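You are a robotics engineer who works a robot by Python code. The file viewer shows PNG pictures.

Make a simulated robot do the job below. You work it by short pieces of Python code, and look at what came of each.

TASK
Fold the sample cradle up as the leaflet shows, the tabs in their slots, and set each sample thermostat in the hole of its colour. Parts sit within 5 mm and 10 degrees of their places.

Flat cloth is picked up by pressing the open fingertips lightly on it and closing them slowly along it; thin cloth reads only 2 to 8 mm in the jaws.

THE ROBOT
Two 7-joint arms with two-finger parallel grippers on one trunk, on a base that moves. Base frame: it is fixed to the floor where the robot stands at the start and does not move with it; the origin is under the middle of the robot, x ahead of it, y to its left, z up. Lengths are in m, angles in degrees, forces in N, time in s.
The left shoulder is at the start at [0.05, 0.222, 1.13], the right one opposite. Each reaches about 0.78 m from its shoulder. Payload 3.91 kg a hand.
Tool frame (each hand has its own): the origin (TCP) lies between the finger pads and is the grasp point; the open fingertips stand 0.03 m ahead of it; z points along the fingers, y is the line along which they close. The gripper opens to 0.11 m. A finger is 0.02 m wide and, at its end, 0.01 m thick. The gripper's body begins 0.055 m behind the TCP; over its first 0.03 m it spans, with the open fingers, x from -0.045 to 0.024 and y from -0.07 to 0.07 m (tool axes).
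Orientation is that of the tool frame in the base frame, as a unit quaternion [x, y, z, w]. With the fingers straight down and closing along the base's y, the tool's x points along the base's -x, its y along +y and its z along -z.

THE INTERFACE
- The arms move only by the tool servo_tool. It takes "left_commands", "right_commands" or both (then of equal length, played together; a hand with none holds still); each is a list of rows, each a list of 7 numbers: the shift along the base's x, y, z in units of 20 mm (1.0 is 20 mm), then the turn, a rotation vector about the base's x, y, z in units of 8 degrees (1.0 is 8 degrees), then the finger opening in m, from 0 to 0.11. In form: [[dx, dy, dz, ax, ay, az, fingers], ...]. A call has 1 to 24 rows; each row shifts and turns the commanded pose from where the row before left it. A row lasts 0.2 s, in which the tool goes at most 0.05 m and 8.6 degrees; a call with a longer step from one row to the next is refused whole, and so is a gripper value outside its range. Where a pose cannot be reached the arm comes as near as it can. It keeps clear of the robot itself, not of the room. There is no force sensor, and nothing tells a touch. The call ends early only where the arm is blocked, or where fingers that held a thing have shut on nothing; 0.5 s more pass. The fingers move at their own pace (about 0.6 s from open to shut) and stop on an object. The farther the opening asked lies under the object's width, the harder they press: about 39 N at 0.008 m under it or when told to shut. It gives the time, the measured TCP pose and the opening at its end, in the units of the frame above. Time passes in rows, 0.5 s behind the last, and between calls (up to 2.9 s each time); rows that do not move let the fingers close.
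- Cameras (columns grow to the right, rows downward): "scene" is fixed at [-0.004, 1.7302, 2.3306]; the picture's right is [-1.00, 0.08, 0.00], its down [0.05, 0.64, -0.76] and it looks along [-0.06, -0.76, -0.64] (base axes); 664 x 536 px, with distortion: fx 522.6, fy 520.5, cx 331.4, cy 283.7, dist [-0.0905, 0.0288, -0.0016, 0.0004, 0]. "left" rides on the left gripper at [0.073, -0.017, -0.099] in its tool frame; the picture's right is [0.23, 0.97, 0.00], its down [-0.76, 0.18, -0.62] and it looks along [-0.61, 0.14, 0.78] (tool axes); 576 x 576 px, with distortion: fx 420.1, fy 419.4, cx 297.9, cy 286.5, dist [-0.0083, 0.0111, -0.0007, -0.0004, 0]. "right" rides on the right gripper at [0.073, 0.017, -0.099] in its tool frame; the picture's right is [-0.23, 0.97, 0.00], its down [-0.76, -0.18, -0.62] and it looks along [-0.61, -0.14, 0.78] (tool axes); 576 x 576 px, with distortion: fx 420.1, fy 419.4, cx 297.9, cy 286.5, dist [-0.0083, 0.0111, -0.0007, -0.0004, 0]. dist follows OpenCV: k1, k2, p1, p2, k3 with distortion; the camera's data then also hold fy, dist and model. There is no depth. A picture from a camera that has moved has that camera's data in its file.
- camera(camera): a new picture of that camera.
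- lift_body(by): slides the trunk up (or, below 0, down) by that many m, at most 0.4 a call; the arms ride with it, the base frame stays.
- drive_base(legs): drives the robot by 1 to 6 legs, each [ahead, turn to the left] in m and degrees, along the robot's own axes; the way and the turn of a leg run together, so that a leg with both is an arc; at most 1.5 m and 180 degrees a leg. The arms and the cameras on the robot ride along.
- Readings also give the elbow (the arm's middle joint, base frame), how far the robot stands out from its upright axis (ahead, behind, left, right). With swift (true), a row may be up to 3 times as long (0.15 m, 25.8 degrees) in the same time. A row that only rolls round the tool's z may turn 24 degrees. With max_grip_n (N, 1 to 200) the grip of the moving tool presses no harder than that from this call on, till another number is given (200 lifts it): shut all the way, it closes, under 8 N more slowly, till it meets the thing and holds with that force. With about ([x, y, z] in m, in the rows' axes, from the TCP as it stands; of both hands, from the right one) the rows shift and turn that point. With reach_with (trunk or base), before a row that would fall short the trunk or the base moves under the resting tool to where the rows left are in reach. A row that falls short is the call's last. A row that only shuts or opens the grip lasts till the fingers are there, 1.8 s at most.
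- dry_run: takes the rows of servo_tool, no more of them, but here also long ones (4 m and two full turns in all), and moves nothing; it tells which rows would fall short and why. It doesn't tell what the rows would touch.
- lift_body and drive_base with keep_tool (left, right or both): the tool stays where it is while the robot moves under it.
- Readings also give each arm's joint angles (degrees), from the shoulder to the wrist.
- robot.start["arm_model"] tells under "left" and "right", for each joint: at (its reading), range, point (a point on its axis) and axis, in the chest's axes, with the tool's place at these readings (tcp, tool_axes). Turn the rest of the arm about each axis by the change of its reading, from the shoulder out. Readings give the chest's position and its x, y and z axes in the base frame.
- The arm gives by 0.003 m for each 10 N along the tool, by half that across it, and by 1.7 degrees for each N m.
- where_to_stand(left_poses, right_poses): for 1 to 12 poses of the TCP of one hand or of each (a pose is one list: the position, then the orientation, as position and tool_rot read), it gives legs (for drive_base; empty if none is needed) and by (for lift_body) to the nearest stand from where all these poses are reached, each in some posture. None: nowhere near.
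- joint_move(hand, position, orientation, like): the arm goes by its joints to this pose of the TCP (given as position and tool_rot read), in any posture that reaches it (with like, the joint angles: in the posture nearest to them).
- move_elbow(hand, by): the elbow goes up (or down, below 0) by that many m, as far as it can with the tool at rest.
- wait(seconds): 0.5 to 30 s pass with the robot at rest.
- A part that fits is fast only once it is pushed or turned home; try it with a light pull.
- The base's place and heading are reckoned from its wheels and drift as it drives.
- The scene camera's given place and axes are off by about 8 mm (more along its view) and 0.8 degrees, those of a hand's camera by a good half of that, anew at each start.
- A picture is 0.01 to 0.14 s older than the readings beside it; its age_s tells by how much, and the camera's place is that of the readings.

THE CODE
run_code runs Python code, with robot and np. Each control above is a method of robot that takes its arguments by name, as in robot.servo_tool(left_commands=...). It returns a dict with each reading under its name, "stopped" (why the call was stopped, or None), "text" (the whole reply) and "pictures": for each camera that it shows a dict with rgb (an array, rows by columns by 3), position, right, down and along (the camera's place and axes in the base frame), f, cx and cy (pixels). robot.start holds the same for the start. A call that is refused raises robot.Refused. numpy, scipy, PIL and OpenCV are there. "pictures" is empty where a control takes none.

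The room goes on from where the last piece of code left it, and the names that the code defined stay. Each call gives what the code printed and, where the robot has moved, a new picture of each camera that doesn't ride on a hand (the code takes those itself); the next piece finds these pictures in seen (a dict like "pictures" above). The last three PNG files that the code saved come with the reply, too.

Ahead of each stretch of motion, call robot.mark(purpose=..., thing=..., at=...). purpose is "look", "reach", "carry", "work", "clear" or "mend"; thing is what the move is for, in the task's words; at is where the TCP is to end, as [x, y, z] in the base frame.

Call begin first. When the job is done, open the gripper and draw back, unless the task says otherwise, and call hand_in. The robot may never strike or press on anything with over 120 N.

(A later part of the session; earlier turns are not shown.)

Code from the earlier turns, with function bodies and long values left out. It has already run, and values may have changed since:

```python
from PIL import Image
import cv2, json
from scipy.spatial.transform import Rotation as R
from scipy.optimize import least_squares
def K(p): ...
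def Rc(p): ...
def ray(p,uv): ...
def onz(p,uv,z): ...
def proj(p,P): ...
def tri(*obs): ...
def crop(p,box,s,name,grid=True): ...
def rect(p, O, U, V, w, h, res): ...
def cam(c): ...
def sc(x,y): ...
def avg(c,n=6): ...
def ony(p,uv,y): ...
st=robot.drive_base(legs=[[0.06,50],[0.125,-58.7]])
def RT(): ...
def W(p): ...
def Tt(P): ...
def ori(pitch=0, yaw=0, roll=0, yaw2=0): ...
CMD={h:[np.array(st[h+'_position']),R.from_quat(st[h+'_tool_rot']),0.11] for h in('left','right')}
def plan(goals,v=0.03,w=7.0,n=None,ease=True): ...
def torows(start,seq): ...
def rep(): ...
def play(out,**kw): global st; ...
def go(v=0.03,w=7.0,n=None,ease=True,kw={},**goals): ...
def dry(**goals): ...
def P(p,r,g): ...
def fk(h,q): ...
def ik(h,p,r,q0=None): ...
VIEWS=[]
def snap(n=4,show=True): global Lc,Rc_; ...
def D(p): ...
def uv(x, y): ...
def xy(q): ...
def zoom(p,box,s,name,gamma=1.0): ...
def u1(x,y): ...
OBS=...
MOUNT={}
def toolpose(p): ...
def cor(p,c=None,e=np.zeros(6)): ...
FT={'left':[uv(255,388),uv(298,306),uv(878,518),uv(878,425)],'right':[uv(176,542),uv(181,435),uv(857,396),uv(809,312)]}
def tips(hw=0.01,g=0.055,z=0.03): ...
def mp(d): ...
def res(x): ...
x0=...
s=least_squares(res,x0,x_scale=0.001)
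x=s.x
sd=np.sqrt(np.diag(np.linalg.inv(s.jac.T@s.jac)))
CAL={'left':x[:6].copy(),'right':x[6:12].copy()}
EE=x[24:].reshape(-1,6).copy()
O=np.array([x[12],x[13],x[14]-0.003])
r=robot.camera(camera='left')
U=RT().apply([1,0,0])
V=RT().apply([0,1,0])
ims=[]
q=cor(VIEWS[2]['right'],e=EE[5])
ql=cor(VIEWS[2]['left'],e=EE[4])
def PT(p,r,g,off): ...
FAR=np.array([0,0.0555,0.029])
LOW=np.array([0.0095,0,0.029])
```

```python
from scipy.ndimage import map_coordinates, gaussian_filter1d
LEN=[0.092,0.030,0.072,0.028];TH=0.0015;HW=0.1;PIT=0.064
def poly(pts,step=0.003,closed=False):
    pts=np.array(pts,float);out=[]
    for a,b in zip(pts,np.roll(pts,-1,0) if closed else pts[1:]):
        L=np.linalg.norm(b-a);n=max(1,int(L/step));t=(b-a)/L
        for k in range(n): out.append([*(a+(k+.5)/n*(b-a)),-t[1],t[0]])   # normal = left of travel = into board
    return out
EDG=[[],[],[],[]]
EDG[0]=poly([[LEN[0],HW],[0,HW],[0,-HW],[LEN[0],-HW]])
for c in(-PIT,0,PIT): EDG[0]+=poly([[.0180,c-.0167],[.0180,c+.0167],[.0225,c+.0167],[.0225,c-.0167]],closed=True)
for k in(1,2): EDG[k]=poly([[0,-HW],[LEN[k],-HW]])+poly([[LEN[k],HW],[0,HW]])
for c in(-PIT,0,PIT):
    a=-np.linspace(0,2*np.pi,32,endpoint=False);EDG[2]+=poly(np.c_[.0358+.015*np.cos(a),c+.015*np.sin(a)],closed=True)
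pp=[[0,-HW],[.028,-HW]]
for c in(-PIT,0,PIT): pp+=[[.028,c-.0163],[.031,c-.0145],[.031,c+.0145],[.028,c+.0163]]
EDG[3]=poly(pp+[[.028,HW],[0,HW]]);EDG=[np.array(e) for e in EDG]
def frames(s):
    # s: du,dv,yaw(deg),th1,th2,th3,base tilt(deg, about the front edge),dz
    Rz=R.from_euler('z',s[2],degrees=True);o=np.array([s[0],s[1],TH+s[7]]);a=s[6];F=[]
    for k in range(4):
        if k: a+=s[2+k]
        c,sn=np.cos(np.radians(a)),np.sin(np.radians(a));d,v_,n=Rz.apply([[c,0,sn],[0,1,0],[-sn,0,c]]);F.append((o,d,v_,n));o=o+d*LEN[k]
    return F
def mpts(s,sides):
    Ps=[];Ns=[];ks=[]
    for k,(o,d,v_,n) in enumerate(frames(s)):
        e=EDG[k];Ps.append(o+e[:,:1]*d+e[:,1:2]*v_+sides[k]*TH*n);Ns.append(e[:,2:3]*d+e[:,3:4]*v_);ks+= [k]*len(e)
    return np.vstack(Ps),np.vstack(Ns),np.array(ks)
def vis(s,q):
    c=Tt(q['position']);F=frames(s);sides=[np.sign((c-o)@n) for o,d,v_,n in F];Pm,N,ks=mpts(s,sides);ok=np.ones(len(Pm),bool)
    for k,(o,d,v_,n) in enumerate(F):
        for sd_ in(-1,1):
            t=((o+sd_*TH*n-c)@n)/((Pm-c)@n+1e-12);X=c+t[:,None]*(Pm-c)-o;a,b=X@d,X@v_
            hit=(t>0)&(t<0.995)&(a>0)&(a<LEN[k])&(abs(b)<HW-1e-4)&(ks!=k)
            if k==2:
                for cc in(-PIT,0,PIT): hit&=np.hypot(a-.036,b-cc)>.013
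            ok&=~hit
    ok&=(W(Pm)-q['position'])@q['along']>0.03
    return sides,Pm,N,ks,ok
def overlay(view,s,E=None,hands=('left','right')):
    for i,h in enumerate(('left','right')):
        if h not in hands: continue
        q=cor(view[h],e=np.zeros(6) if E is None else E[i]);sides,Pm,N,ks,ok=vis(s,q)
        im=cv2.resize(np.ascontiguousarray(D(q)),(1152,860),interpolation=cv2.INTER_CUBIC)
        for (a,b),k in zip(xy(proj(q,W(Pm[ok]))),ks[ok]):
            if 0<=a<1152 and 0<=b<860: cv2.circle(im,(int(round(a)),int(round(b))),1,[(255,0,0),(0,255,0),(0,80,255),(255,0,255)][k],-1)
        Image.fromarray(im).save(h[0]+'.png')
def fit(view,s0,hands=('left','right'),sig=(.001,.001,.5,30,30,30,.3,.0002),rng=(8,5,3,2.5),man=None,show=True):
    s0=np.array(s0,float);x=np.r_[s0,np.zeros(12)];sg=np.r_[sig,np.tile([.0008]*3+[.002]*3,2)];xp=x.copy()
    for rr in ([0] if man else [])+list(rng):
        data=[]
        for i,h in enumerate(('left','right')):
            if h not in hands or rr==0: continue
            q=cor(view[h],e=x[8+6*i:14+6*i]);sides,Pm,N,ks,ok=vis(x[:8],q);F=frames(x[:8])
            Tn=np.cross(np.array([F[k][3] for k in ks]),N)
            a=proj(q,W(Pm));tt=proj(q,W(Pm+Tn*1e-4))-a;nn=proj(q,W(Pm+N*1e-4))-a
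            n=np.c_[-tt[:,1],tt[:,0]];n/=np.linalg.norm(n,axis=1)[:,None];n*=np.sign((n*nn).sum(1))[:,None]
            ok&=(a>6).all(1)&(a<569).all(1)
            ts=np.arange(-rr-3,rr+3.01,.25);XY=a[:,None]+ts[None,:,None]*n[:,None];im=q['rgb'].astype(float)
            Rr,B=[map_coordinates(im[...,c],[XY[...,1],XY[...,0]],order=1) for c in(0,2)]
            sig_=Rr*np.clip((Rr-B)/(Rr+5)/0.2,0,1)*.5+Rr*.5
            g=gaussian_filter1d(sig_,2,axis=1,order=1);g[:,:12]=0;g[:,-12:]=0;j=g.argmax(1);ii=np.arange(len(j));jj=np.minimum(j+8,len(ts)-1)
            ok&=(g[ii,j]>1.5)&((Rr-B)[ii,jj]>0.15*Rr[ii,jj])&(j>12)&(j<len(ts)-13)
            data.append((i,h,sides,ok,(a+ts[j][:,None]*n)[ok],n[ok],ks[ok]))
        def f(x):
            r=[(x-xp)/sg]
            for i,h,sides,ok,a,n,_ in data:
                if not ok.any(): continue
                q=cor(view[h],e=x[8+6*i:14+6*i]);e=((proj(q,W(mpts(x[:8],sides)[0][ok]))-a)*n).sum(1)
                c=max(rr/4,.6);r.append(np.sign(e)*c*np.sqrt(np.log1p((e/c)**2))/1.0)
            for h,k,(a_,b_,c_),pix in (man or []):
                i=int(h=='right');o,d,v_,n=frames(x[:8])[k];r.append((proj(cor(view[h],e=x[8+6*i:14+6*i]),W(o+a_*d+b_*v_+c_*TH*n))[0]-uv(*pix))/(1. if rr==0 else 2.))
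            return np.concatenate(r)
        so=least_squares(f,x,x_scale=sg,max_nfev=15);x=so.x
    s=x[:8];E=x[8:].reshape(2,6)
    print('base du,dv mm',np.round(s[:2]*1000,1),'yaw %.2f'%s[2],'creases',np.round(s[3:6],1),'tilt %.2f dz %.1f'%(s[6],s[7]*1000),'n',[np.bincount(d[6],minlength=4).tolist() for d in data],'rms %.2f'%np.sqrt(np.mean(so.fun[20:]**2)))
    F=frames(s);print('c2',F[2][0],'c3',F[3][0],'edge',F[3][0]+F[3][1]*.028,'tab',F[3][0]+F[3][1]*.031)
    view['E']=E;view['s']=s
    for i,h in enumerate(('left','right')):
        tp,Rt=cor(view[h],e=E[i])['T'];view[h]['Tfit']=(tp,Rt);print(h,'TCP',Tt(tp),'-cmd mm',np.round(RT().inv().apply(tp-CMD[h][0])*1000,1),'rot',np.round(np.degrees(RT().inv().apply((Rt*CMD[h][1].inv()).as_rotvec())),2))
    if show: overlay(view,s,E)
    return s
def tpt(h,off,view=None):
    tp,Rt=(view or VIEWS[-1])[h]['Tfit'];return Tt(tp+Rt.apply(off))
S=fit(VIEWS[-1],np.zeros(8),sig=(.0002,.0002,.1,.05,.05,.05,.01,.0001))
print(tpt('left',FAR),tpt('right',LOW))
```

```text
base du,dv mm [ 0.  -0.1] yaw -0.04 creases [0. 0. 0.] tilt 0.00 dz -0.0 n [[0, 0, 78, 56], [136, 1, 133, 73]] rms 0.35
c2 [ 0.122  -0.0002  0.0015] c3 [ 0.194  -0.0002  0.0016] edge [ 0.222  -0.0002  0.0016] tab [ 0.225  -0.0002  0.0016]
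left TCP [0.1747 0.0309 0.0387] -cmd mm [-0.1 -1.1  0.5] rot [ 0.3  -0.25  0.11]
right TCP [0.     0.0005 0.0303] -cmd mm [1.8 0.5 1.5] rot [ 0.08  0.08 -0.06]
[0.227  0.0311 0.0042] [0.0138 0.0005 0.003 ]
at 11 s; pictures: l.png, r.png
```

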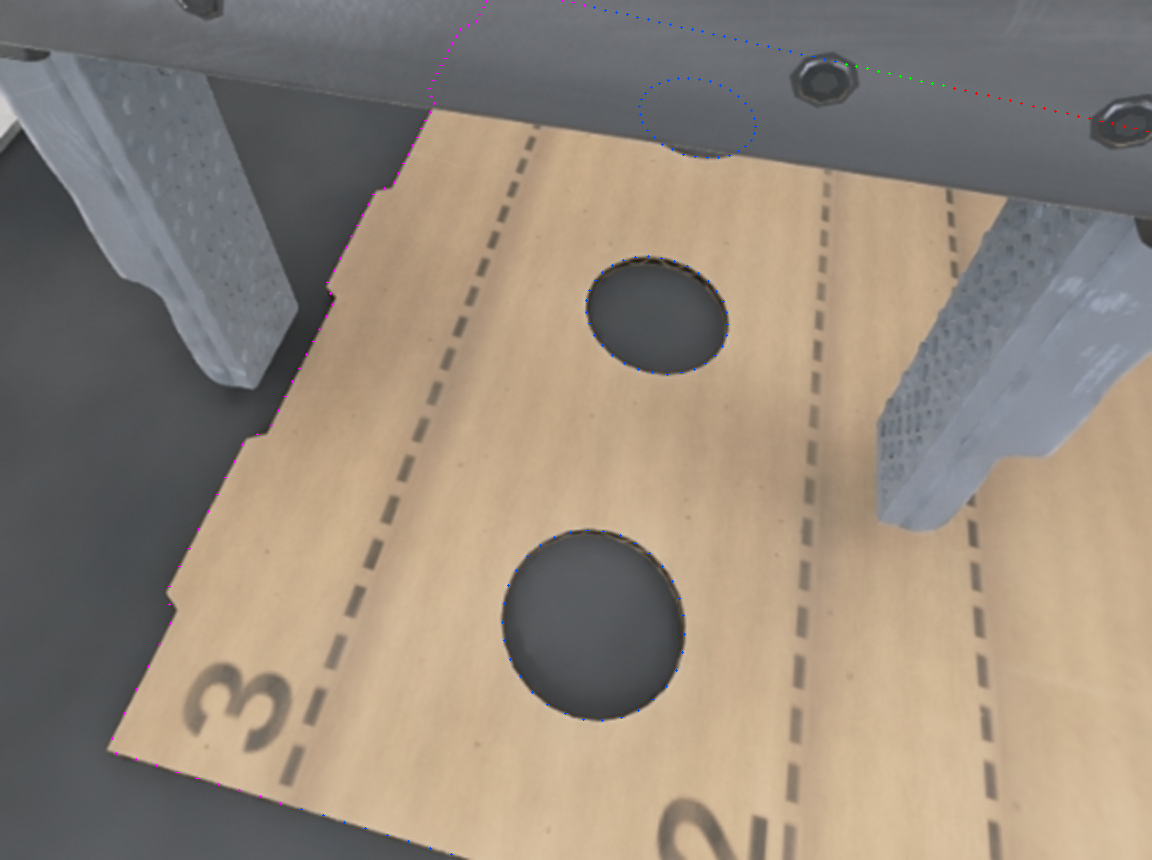

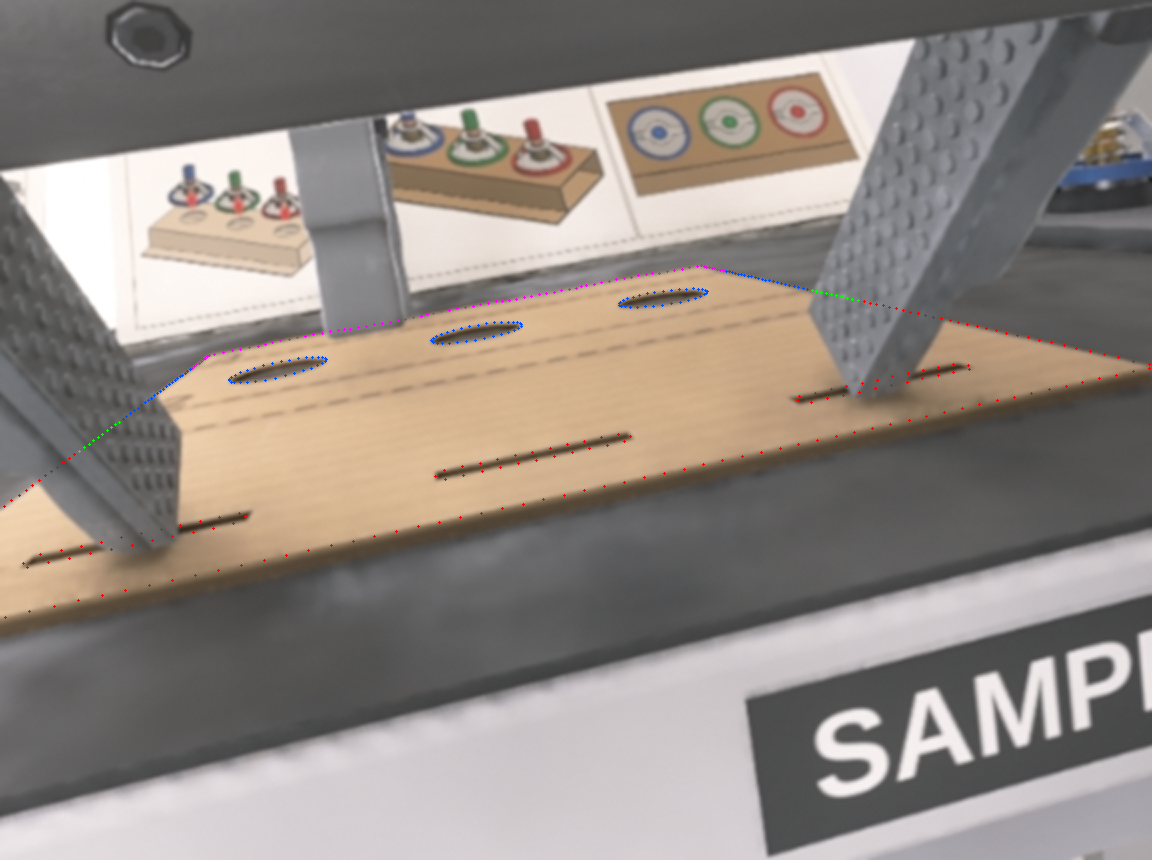

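```python
def arc(th,r,v=0.0325,c=(0.092,0.0015)): return np.array([c[0]+r*np.cos(np.radians(th)),v,c[1]+r*np.sin(np.radians(th))])
pts=[([0.2262,0.0325,0.0012],-6),([0.2245,0.0325,0.0003],-6),([0.2225,0.0325,0.0003],-6),([0.2207,0.0325,0.0003],-6),
(arc(0.3,0.1280),-6.3),(arc(1.5,0.1277),-7),(arc(3.2,0.1274),-7.7),(arc(5.5,0.1270),-8.6),(arc(8,0.1267),-9.5),(arc(11,0.1263),-10.5),(arc(14,0.1259),-11.5),(arc(16,0.1256),-12)]
Ls=[PT(p,ori(a,-90),0.11,FAR) for p,a in pts]
Rs=[PT([0.012,0,max(0.0015-0.001*(i+1),-0.0005)],ori(45),0.11,LOW) for i in range(len(Ls))]
robot.mark(purpose='work',thing='sample cradle, crease 1',at=Ls[-1][0].tolist())
play(dict(left=Ls,right=Rs));snap();
```

```text
left T [0.165  0.0316 0.0775] err mm [ 0.6 -0.9  1.5] rot [0.05 0.06 0.04] grip 0.11 [84.2, 21.0, -93.3, 68.1, 95.7, -91.4, -43.6]
right T [-0.0018  0.0009  0.031 ] err mm [-0.   0.9  4.3] rot [ 0.02 -0.31  0.16] grip 0.1095 [87.2, -15.1, -121.5, 107.2, -137.6, 92.3, -44.9]
t 13.7 stopped None chest [0.1649, 0.0661, 1.1293]
at 14 s; pictures: scene, l.png, r.png
```

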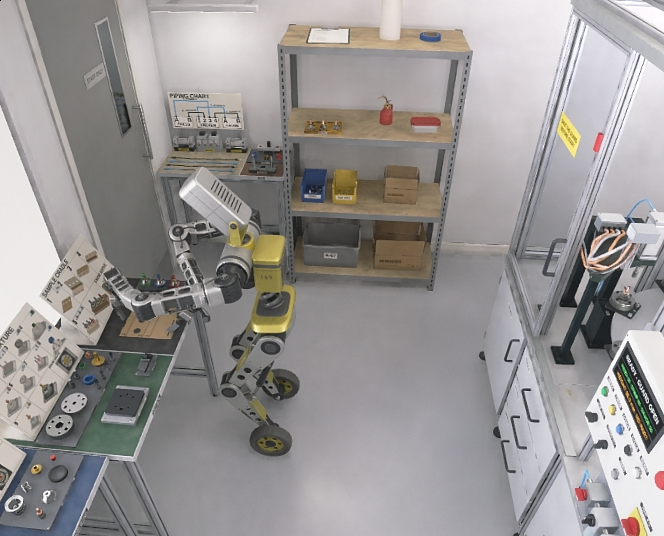

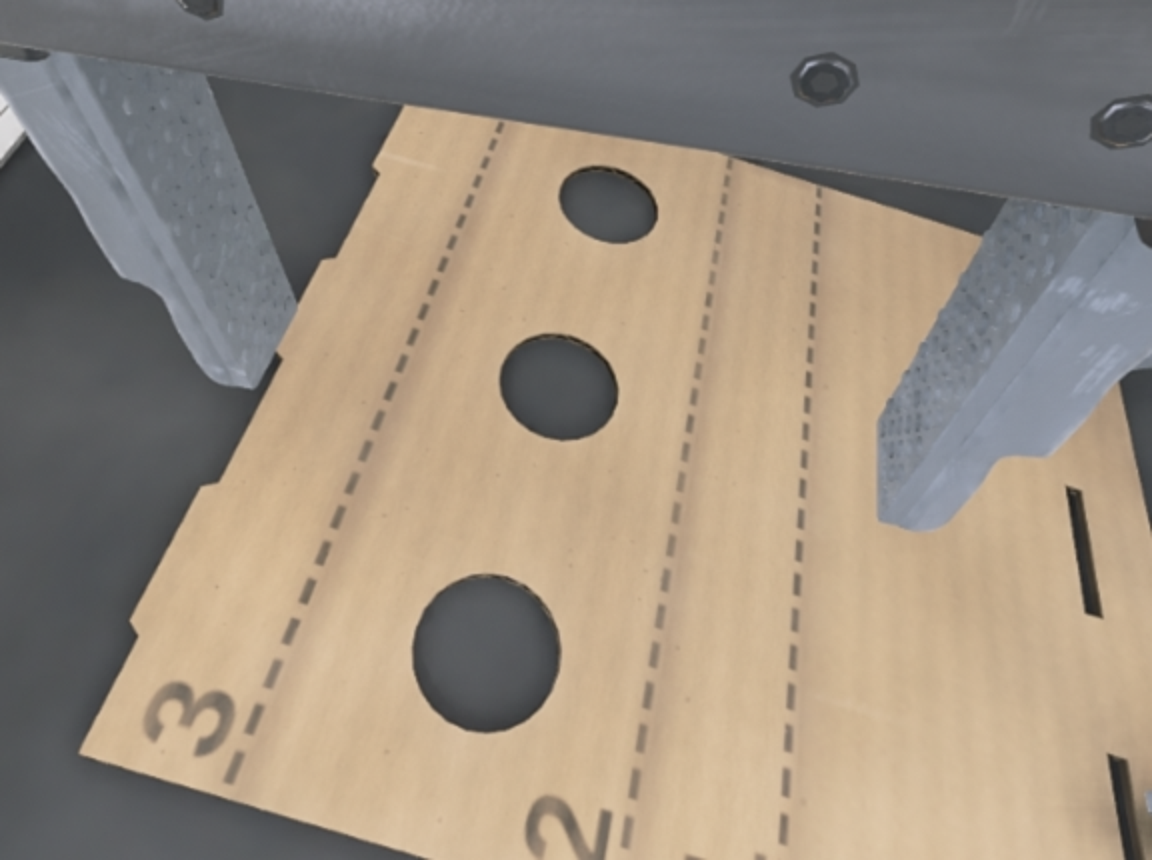

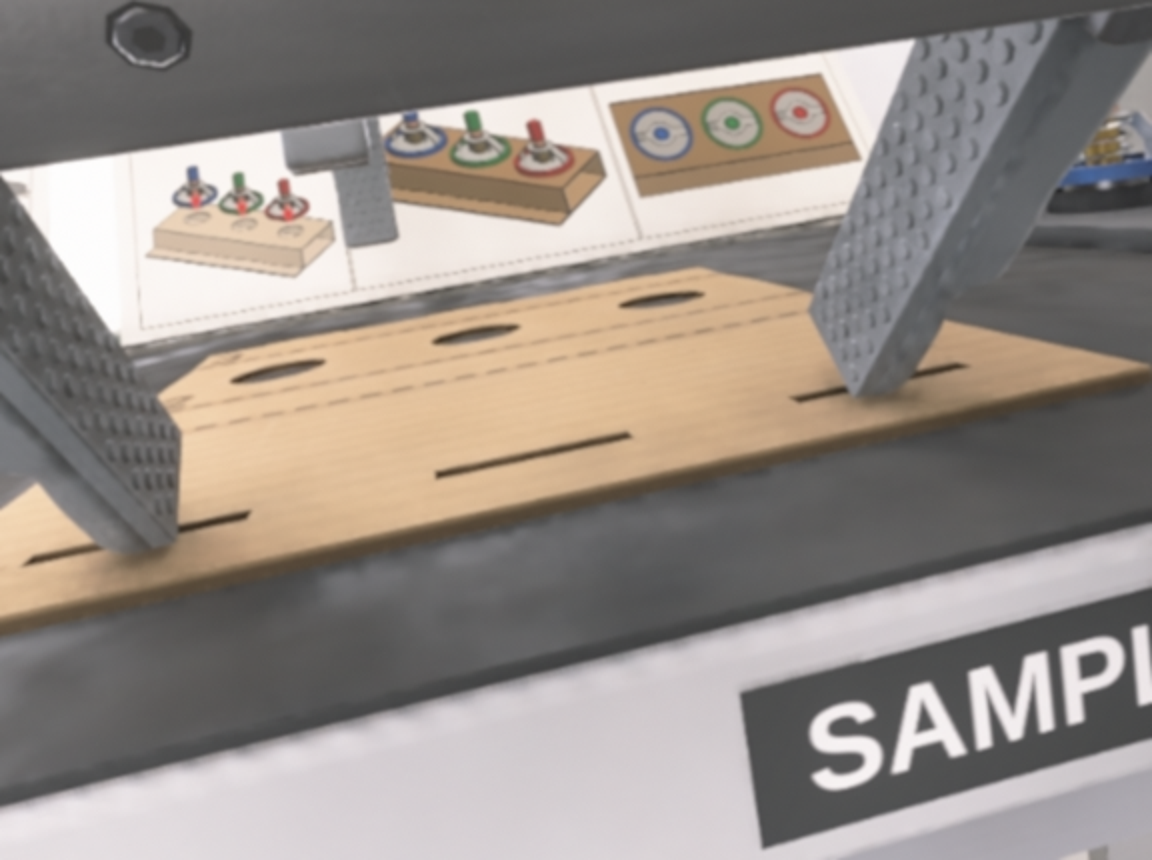

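```python
S=fit(VIEWS[-1],np.zeros(8),show=False)
print(tpt('left',FAR),tpt('right',LOW))
a=VIEWS[-2]['right']['rgb'].astype(float);b=VIEWS[-1]['right']['rgb'].astype(float)
Image.fromarray(np.clip(128+3*(b-a),0,255).astype(np.uint8)[:430][::-1,::-1]).resize((1152,860)).save('a.png')
zoom(VIEWS[-1]['left'],(840,380,1080,560),5,'b.png')
```

```text
base du,dv mm [-1.8  0.1] yaw 0.24 creases [-0.  -0.4  2.2] tilt 0.08 dz 0.0 n [[62, 10, 110, 67], [134, 1, 132, 83]] rms 0.30
c2 [0.1202 0.0006 0.0017] c3 [0.1922 0.0009 0.0013] edge [0.2202 0.0011 0.0022] tab [0.2232 0.0011 0.0023]
left TCP [0.1637 0.0322 0.0768] -cmd mm [-0.7 -0.3  0.8] rot [0.09 0.04 0.08]
right TCP [-0.0018  0.0007  0.03  ] -cmd mm [-0.   0.7  3.3] rot [ 0.09 -0.13  0.18]
[0.212  0.0324 0.0368] [0.012  0.0008 0.0029]
at 14 s; pictures: a.png, b.png
```

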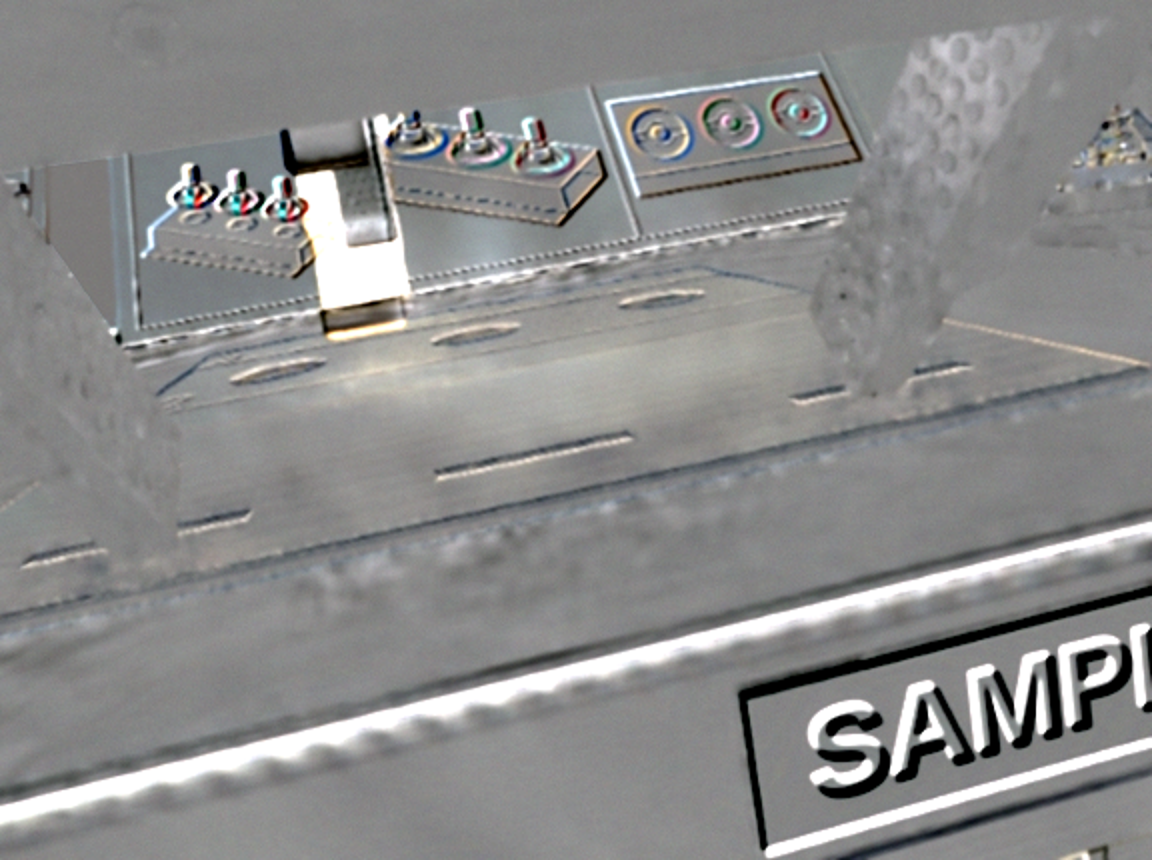

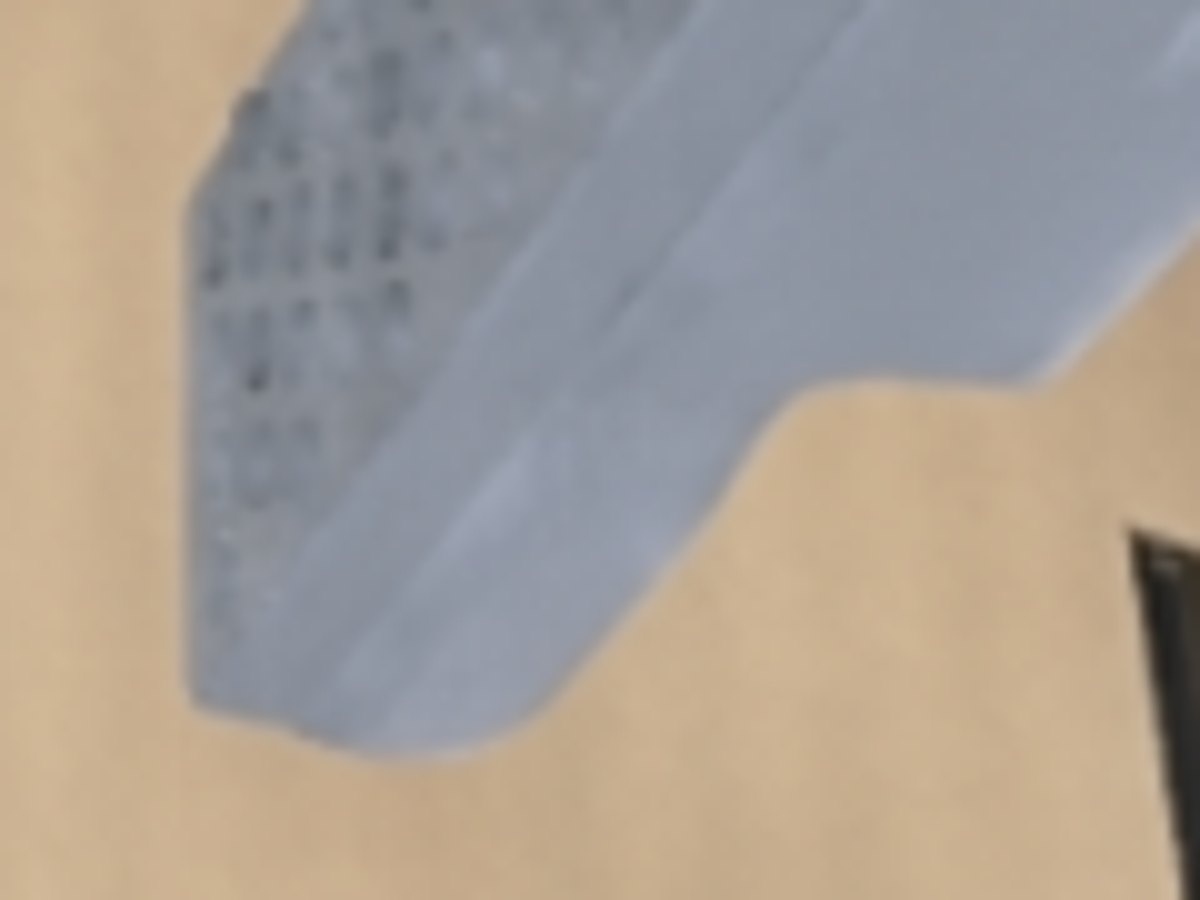

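```python
pts=[([0.219,0.033,0.029],-12),([0.2235,0.033,0.016],-12),([0.2245,0.033,0.005],-12),([0.2235,0.033,0.0002],-12),([0.2212,0.033,0.0002],-12),([0.219,0.033,0.0002],-12),([0.2172,0.033,0.0002],-12)]
Ls=[PT(p,ori(a,-90),0.11,FAR) for p,a in pts]
robot.mark(purpose='mend',thing='sample cradle, far edge',at=Ls[-1][0].tolist())
play(dict(left=Ls));snap()
S=fit(VIEWS[-1],S);print(tpt('left',FAR),tpt('right',LOW))
zoom(VIEWS[-1]['left'],(160,260,400,460),4,'b.png')
```

```text
left T [0.1731 0.0327 0.0415] err mm [ 4.1 -0.3  1.4] rot [-0.05 -0.61  0.14] grip 0.11 [81.4, 19.2, -95.6, 64.0, 94.3, -87.0, -46.0]
right T [-0.0018  0.0009  0.031 ] err mm [-0.   0.9  4.3] rot [ 0.02 -0.2   0.16] grip 0.1095 [87.0, -15.1, -121.6, 107.1, -137.6, 92.3, -44.9]
t 15.3 stopped None chest [0.1651, 0.0679, 1.1302]
base du,dv mm [-1.3 -0.3] yaw 0.26 creases [-0.1 -0.5  2.5] tilt 0.21 dz 0.0 n [[0, 0, 83, 55], [134, 1, 132, 83]] rms 0.31
c2 [0.1207 0.0003 0.0019] c3 [0.1927 0.0006 0.0014] edge [0.2206 0.0007 0.0024] tab [0.2236 0.0008 0.0025]
left TCP [0.1718 0.0326 0.0419] -cmd mm [ 2.9 -0.4  1.8] rot [ 0.07 -0.68  0.22]
right TCP [-0.0015  0.0004  0.0302] -cmd mm [0.3 0.4 3.4] rot [ 0.09 -0.12  0.18]
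[0.2205 0.0328 0.0026] [0.0123 0.0005 0.003 ]
at 15 s; pictures: scene, l.png, r.png, b.png
```

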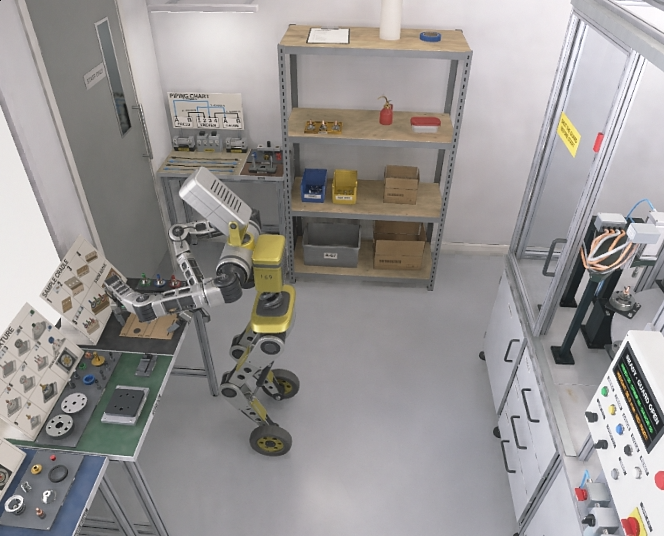

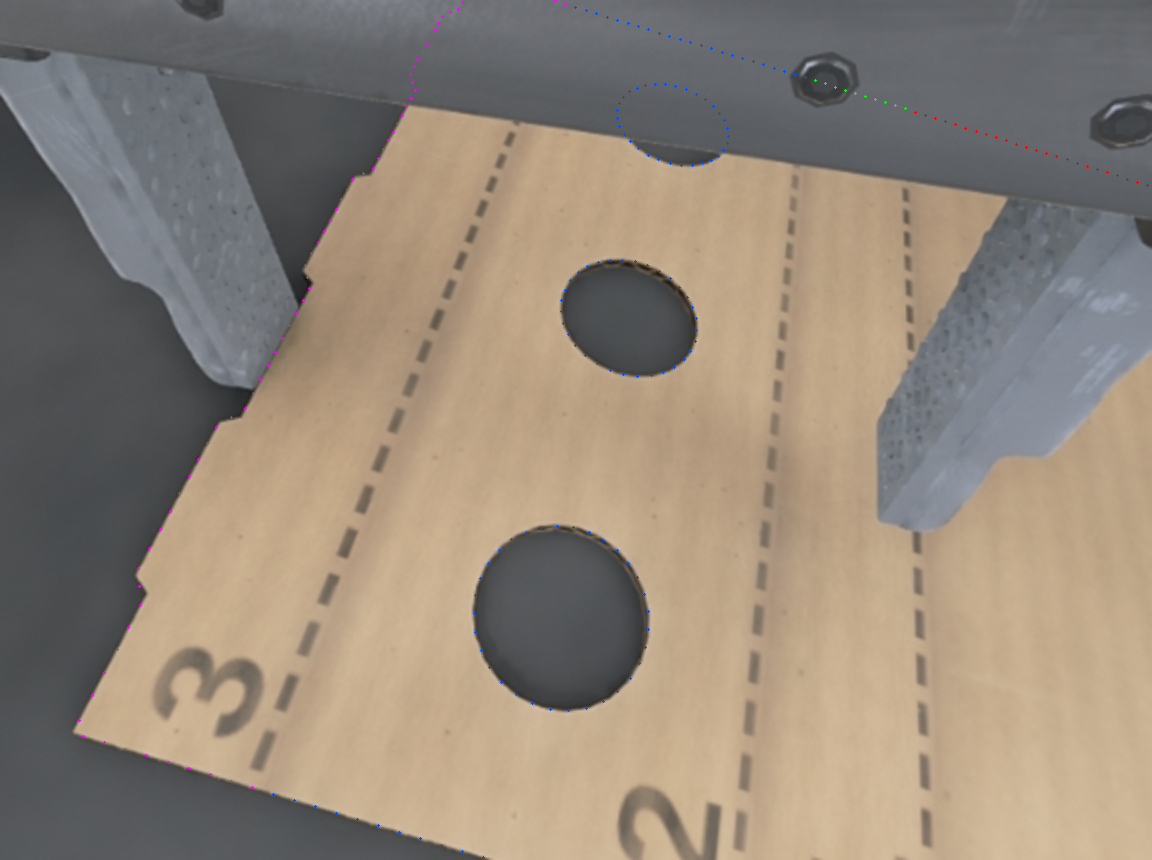

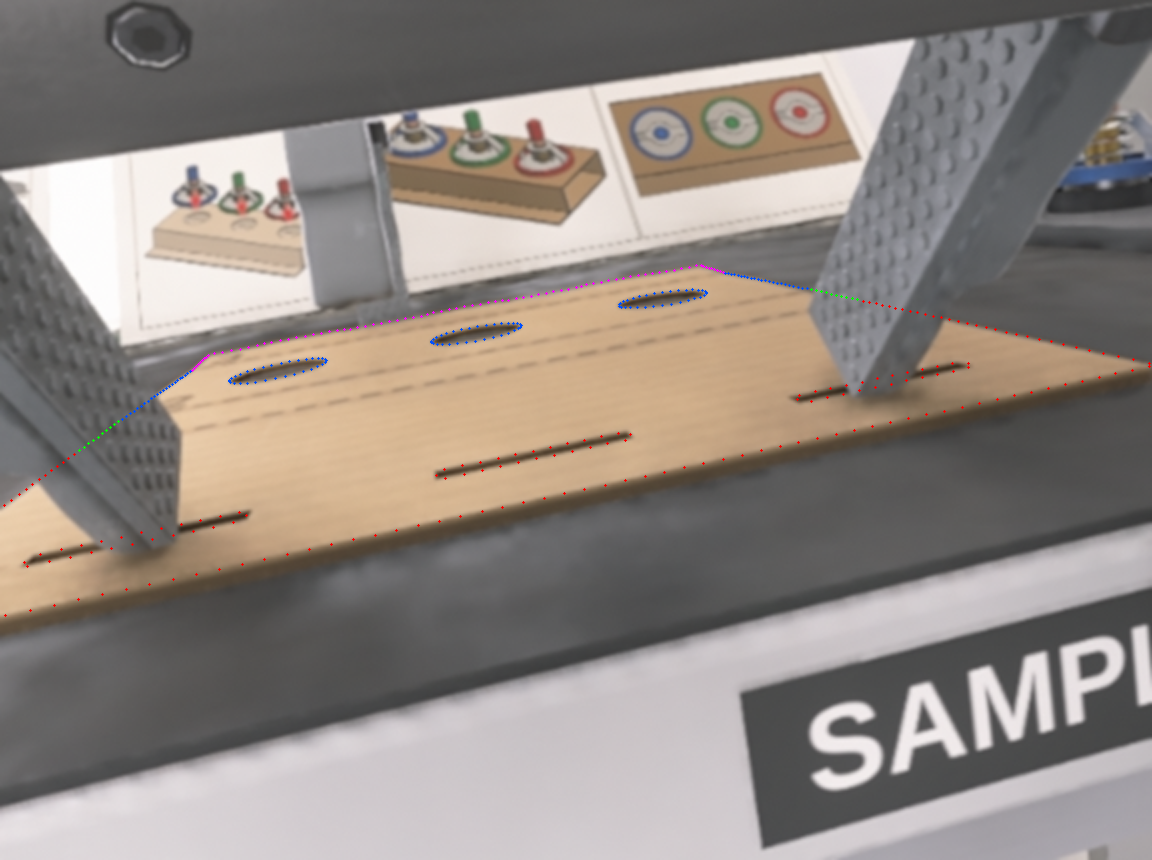

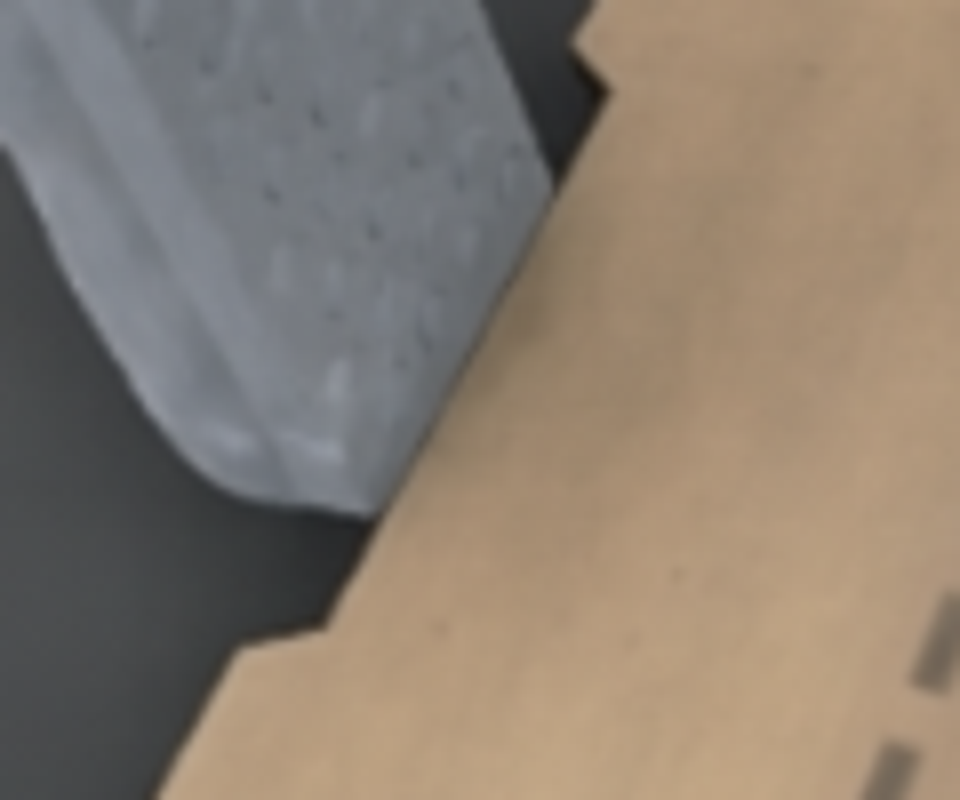

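```python
C1=(0.0905,0.0015)
pts=[(arc(a,r,0.033,C1),-12) for a,r in[(0.2,.1266),(1.2,.1264),(2.4,.1262),(3.8,.1259),(5.2,.1256)]]
Ls=[PT(p,ori(a,-90),0.11,FAR) for p,a in pts]
robot.mark(purpose='work',thing='sample cradle, crease 1',at=Ls[-1][0].tolist())
play(dict(left=Ls));snap()
zoom(VIEWS[-1]['left'],(160,260,400,460),4,'b.png')
```

```text
left T [0.1663 0.0327 0.0546] err mm [-1.  -0.3  1.8] rot [0.06 0.05 0.13] grip 0.11 [82.3, 19.9, -94.9, 65.7, 95.0, -88.8, -45.1]
right T [-0.0023  0.0009  0.0311] err mm [-0.5  0.9  4.4] rot [-0.03 -0.16  0.27] grip 0.1095 [87.1, -15.1, -121.6, 107.1, -137.6, 92.2, -44.9]
t 16.8 stopped None chest [0.1647, 0.068, 1.1302]
at 17 s; pictures: scene, l.png, r.png, b.png
```

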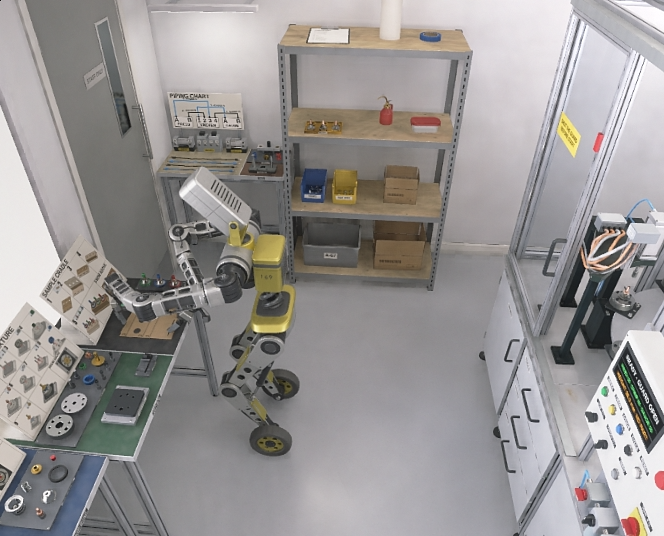

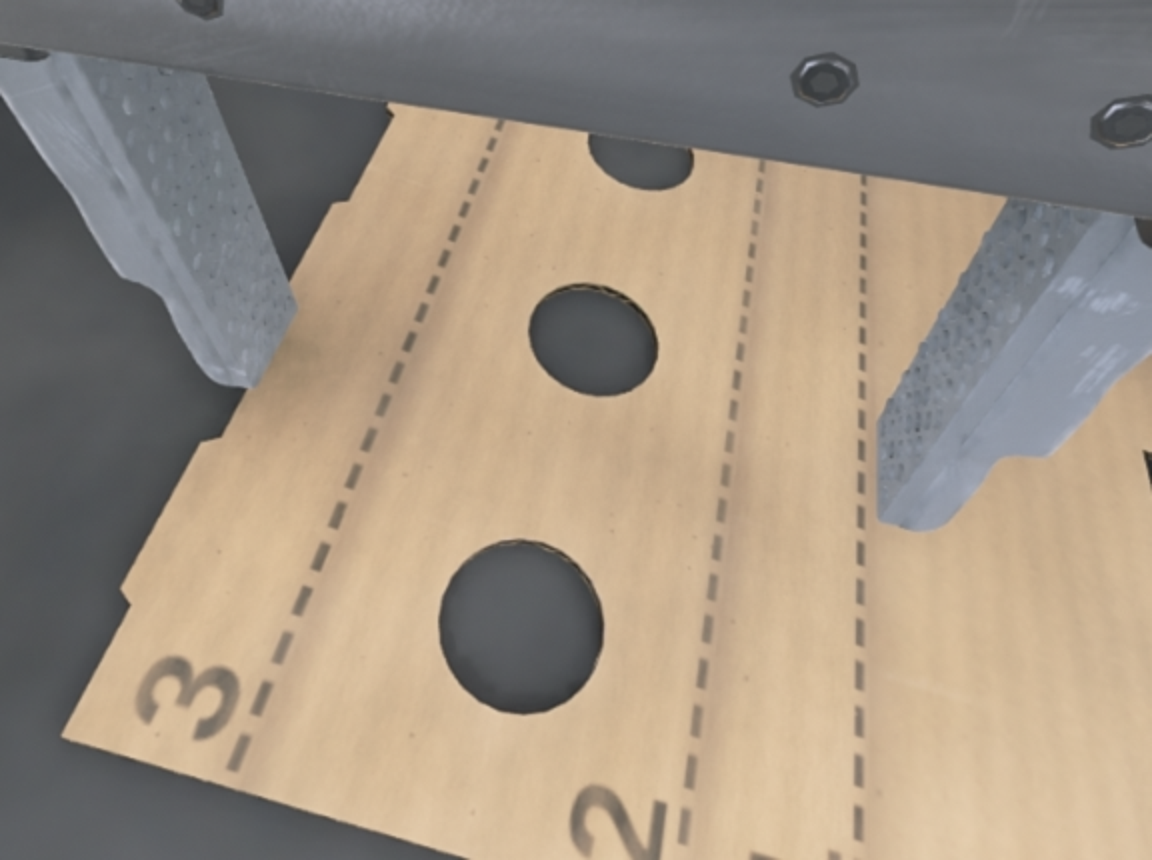

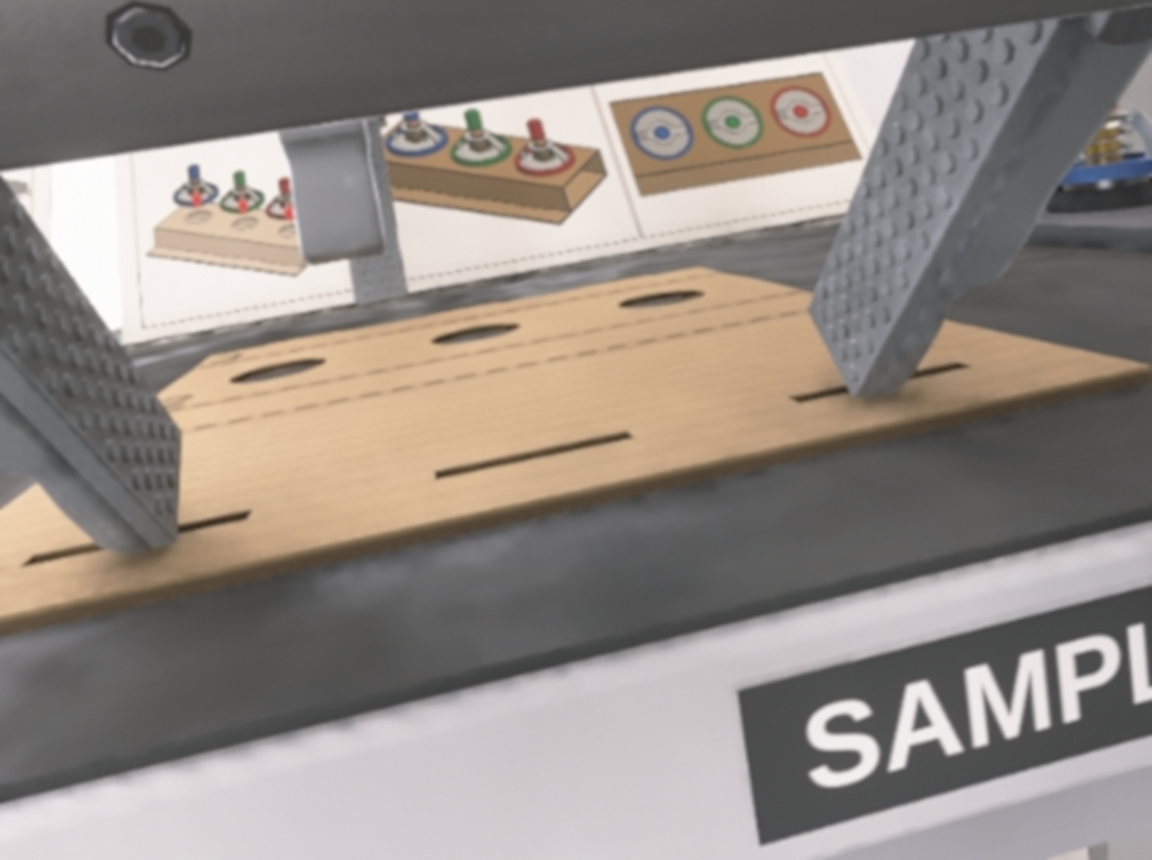

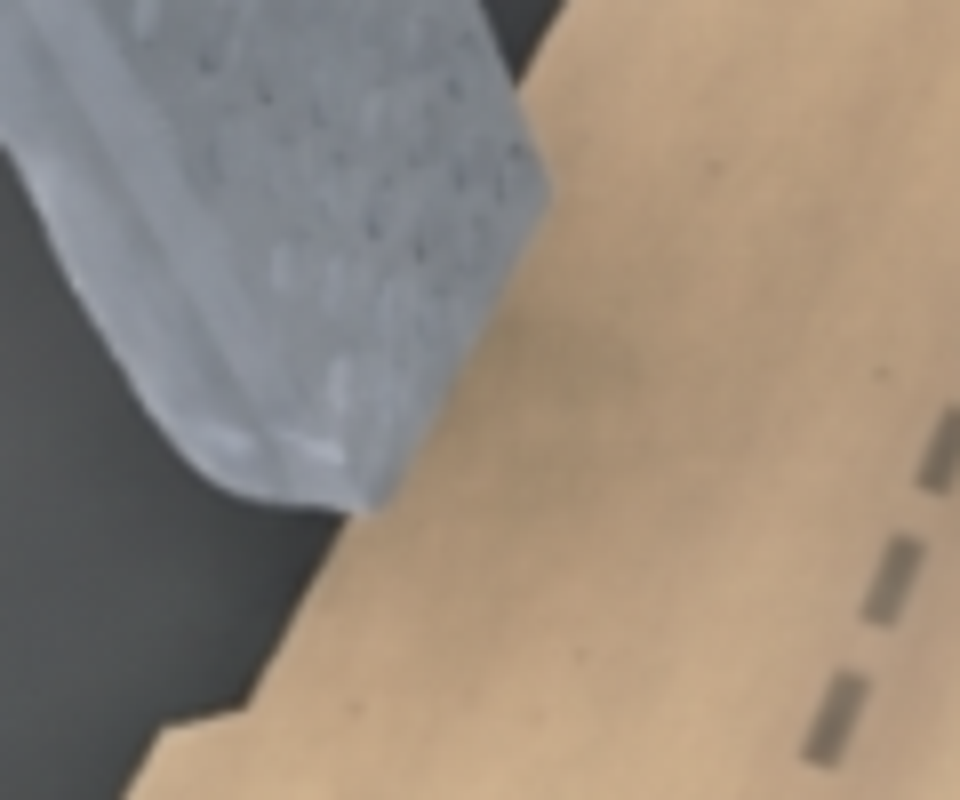

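```python
S=fit(VIEWS[-1],S*[1,1,1,0,0,0,0,0],sig=(.001,.001,.5,.05,.05,.05,.01,.0001),show=False);print(tpt('left',FAR),tpt('right',LOW))
e=0.222+S[0]
pts=[([0.2205,0.033,0.011],-8),([0.2228,0.033,0.006],-4),([e+0.002,0.033,0.001],-2.5),([e+0.001,0.033,-0.001],-2.5),([e-0.0005,0.033,-0.001],-2.5),([e-0.002,0.033,-0.001],-2.5)]
Ls=[PT(p,ori(a,-90),0.11,FAR) for p,a in pts]
robot.mark(purpose='mend',thing='sample cradle, far edge',at=Ls[-1][0].tolist())
play(dict(left=Ls));snap()
S=fit(VIEWS[-1],S,sig=(.001,.001,.5,.05,.05,.05,.01,.0001),show=False);print(tpt('left',FAR),tpt('right',LOW))
zoom(VIEWS[-1]['left'],(160,260,400,460),4,'b.png')
```

```text
base du,dv mm [-1.8 -0.2] yaw 0.34 creases [0. 0. 0.] tilt 0.00 dz 0.0 n [[0, 0, 92, 51], [134, 1, 133, 83]] rms 0.34
c2 [0.1202 0.0005 0.0015] c3 [0.1922 0.001  0.0016] edge [0.2202 0.0011 0.0016] tab [0.2232 0.0011 0.0016]
left TCP [0.1668 0.0327 0.0532] -cmd mm [-0.5 -0.3  0.5] rot [0.15 0.1  0.12]
right TCP [-0.0019  0.0005  0.0301] -cmd mm [-0.1  0.5  3.4] rot [0.08 0.03 0.26]
[0.215  0.0329 0.0133] [0.0119 0.0006 0.0029]
left T [0.1657 0.0312 0.0319] err mm [ 1.7 -1.8  1.5] rot [ 0.34 -0.52  0.25] grip 0.11 [80.9, 24.4, -96.7, 76.7, 85.8, -79.4, -37.5]
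right T [-0.0022  0.0009  0.031 ] err mm [-0.4  0.9  4.3] rot [-0.08 -0.17  0.38] grip 0.1095 [87.0, -15.1, -121.5, 107.1, -137.6, 92.3, -44.9]
t 18.3 stopped None chest [0.165, 0.0679, 1.1302]
base du,dv mm [-2.1 -0.2] yaw 0.31 creases [0. 0. 0.] tilt 0.00 dz 0.0 n [[0, 0, 73, 55], [133, 1, 129, 72]] rms 0.35
c2 [0.1199 0.0005 0.0015] c3 [0.1919 0.0009 0.0016] edge [0.2199 0.001  0.0017] tab [0.2229 0.001  0.0017]
left TCP [0.1653 0.0325 0.0317] -cmd mm [ 1.2 -0.5  1.3] rot [ 0.25 -0.45  0.12]
right TCP [-0.0021  0.0005  0.0301] -cmd mm [-0.3  0.5  3.4] rot [0.07 0.04 0.24]
[0.2197 0.0328 0.0008] [0.0117 0.0006 0.0029]
at 18 s; pictures: scene, l.png, r.png, b.png
```

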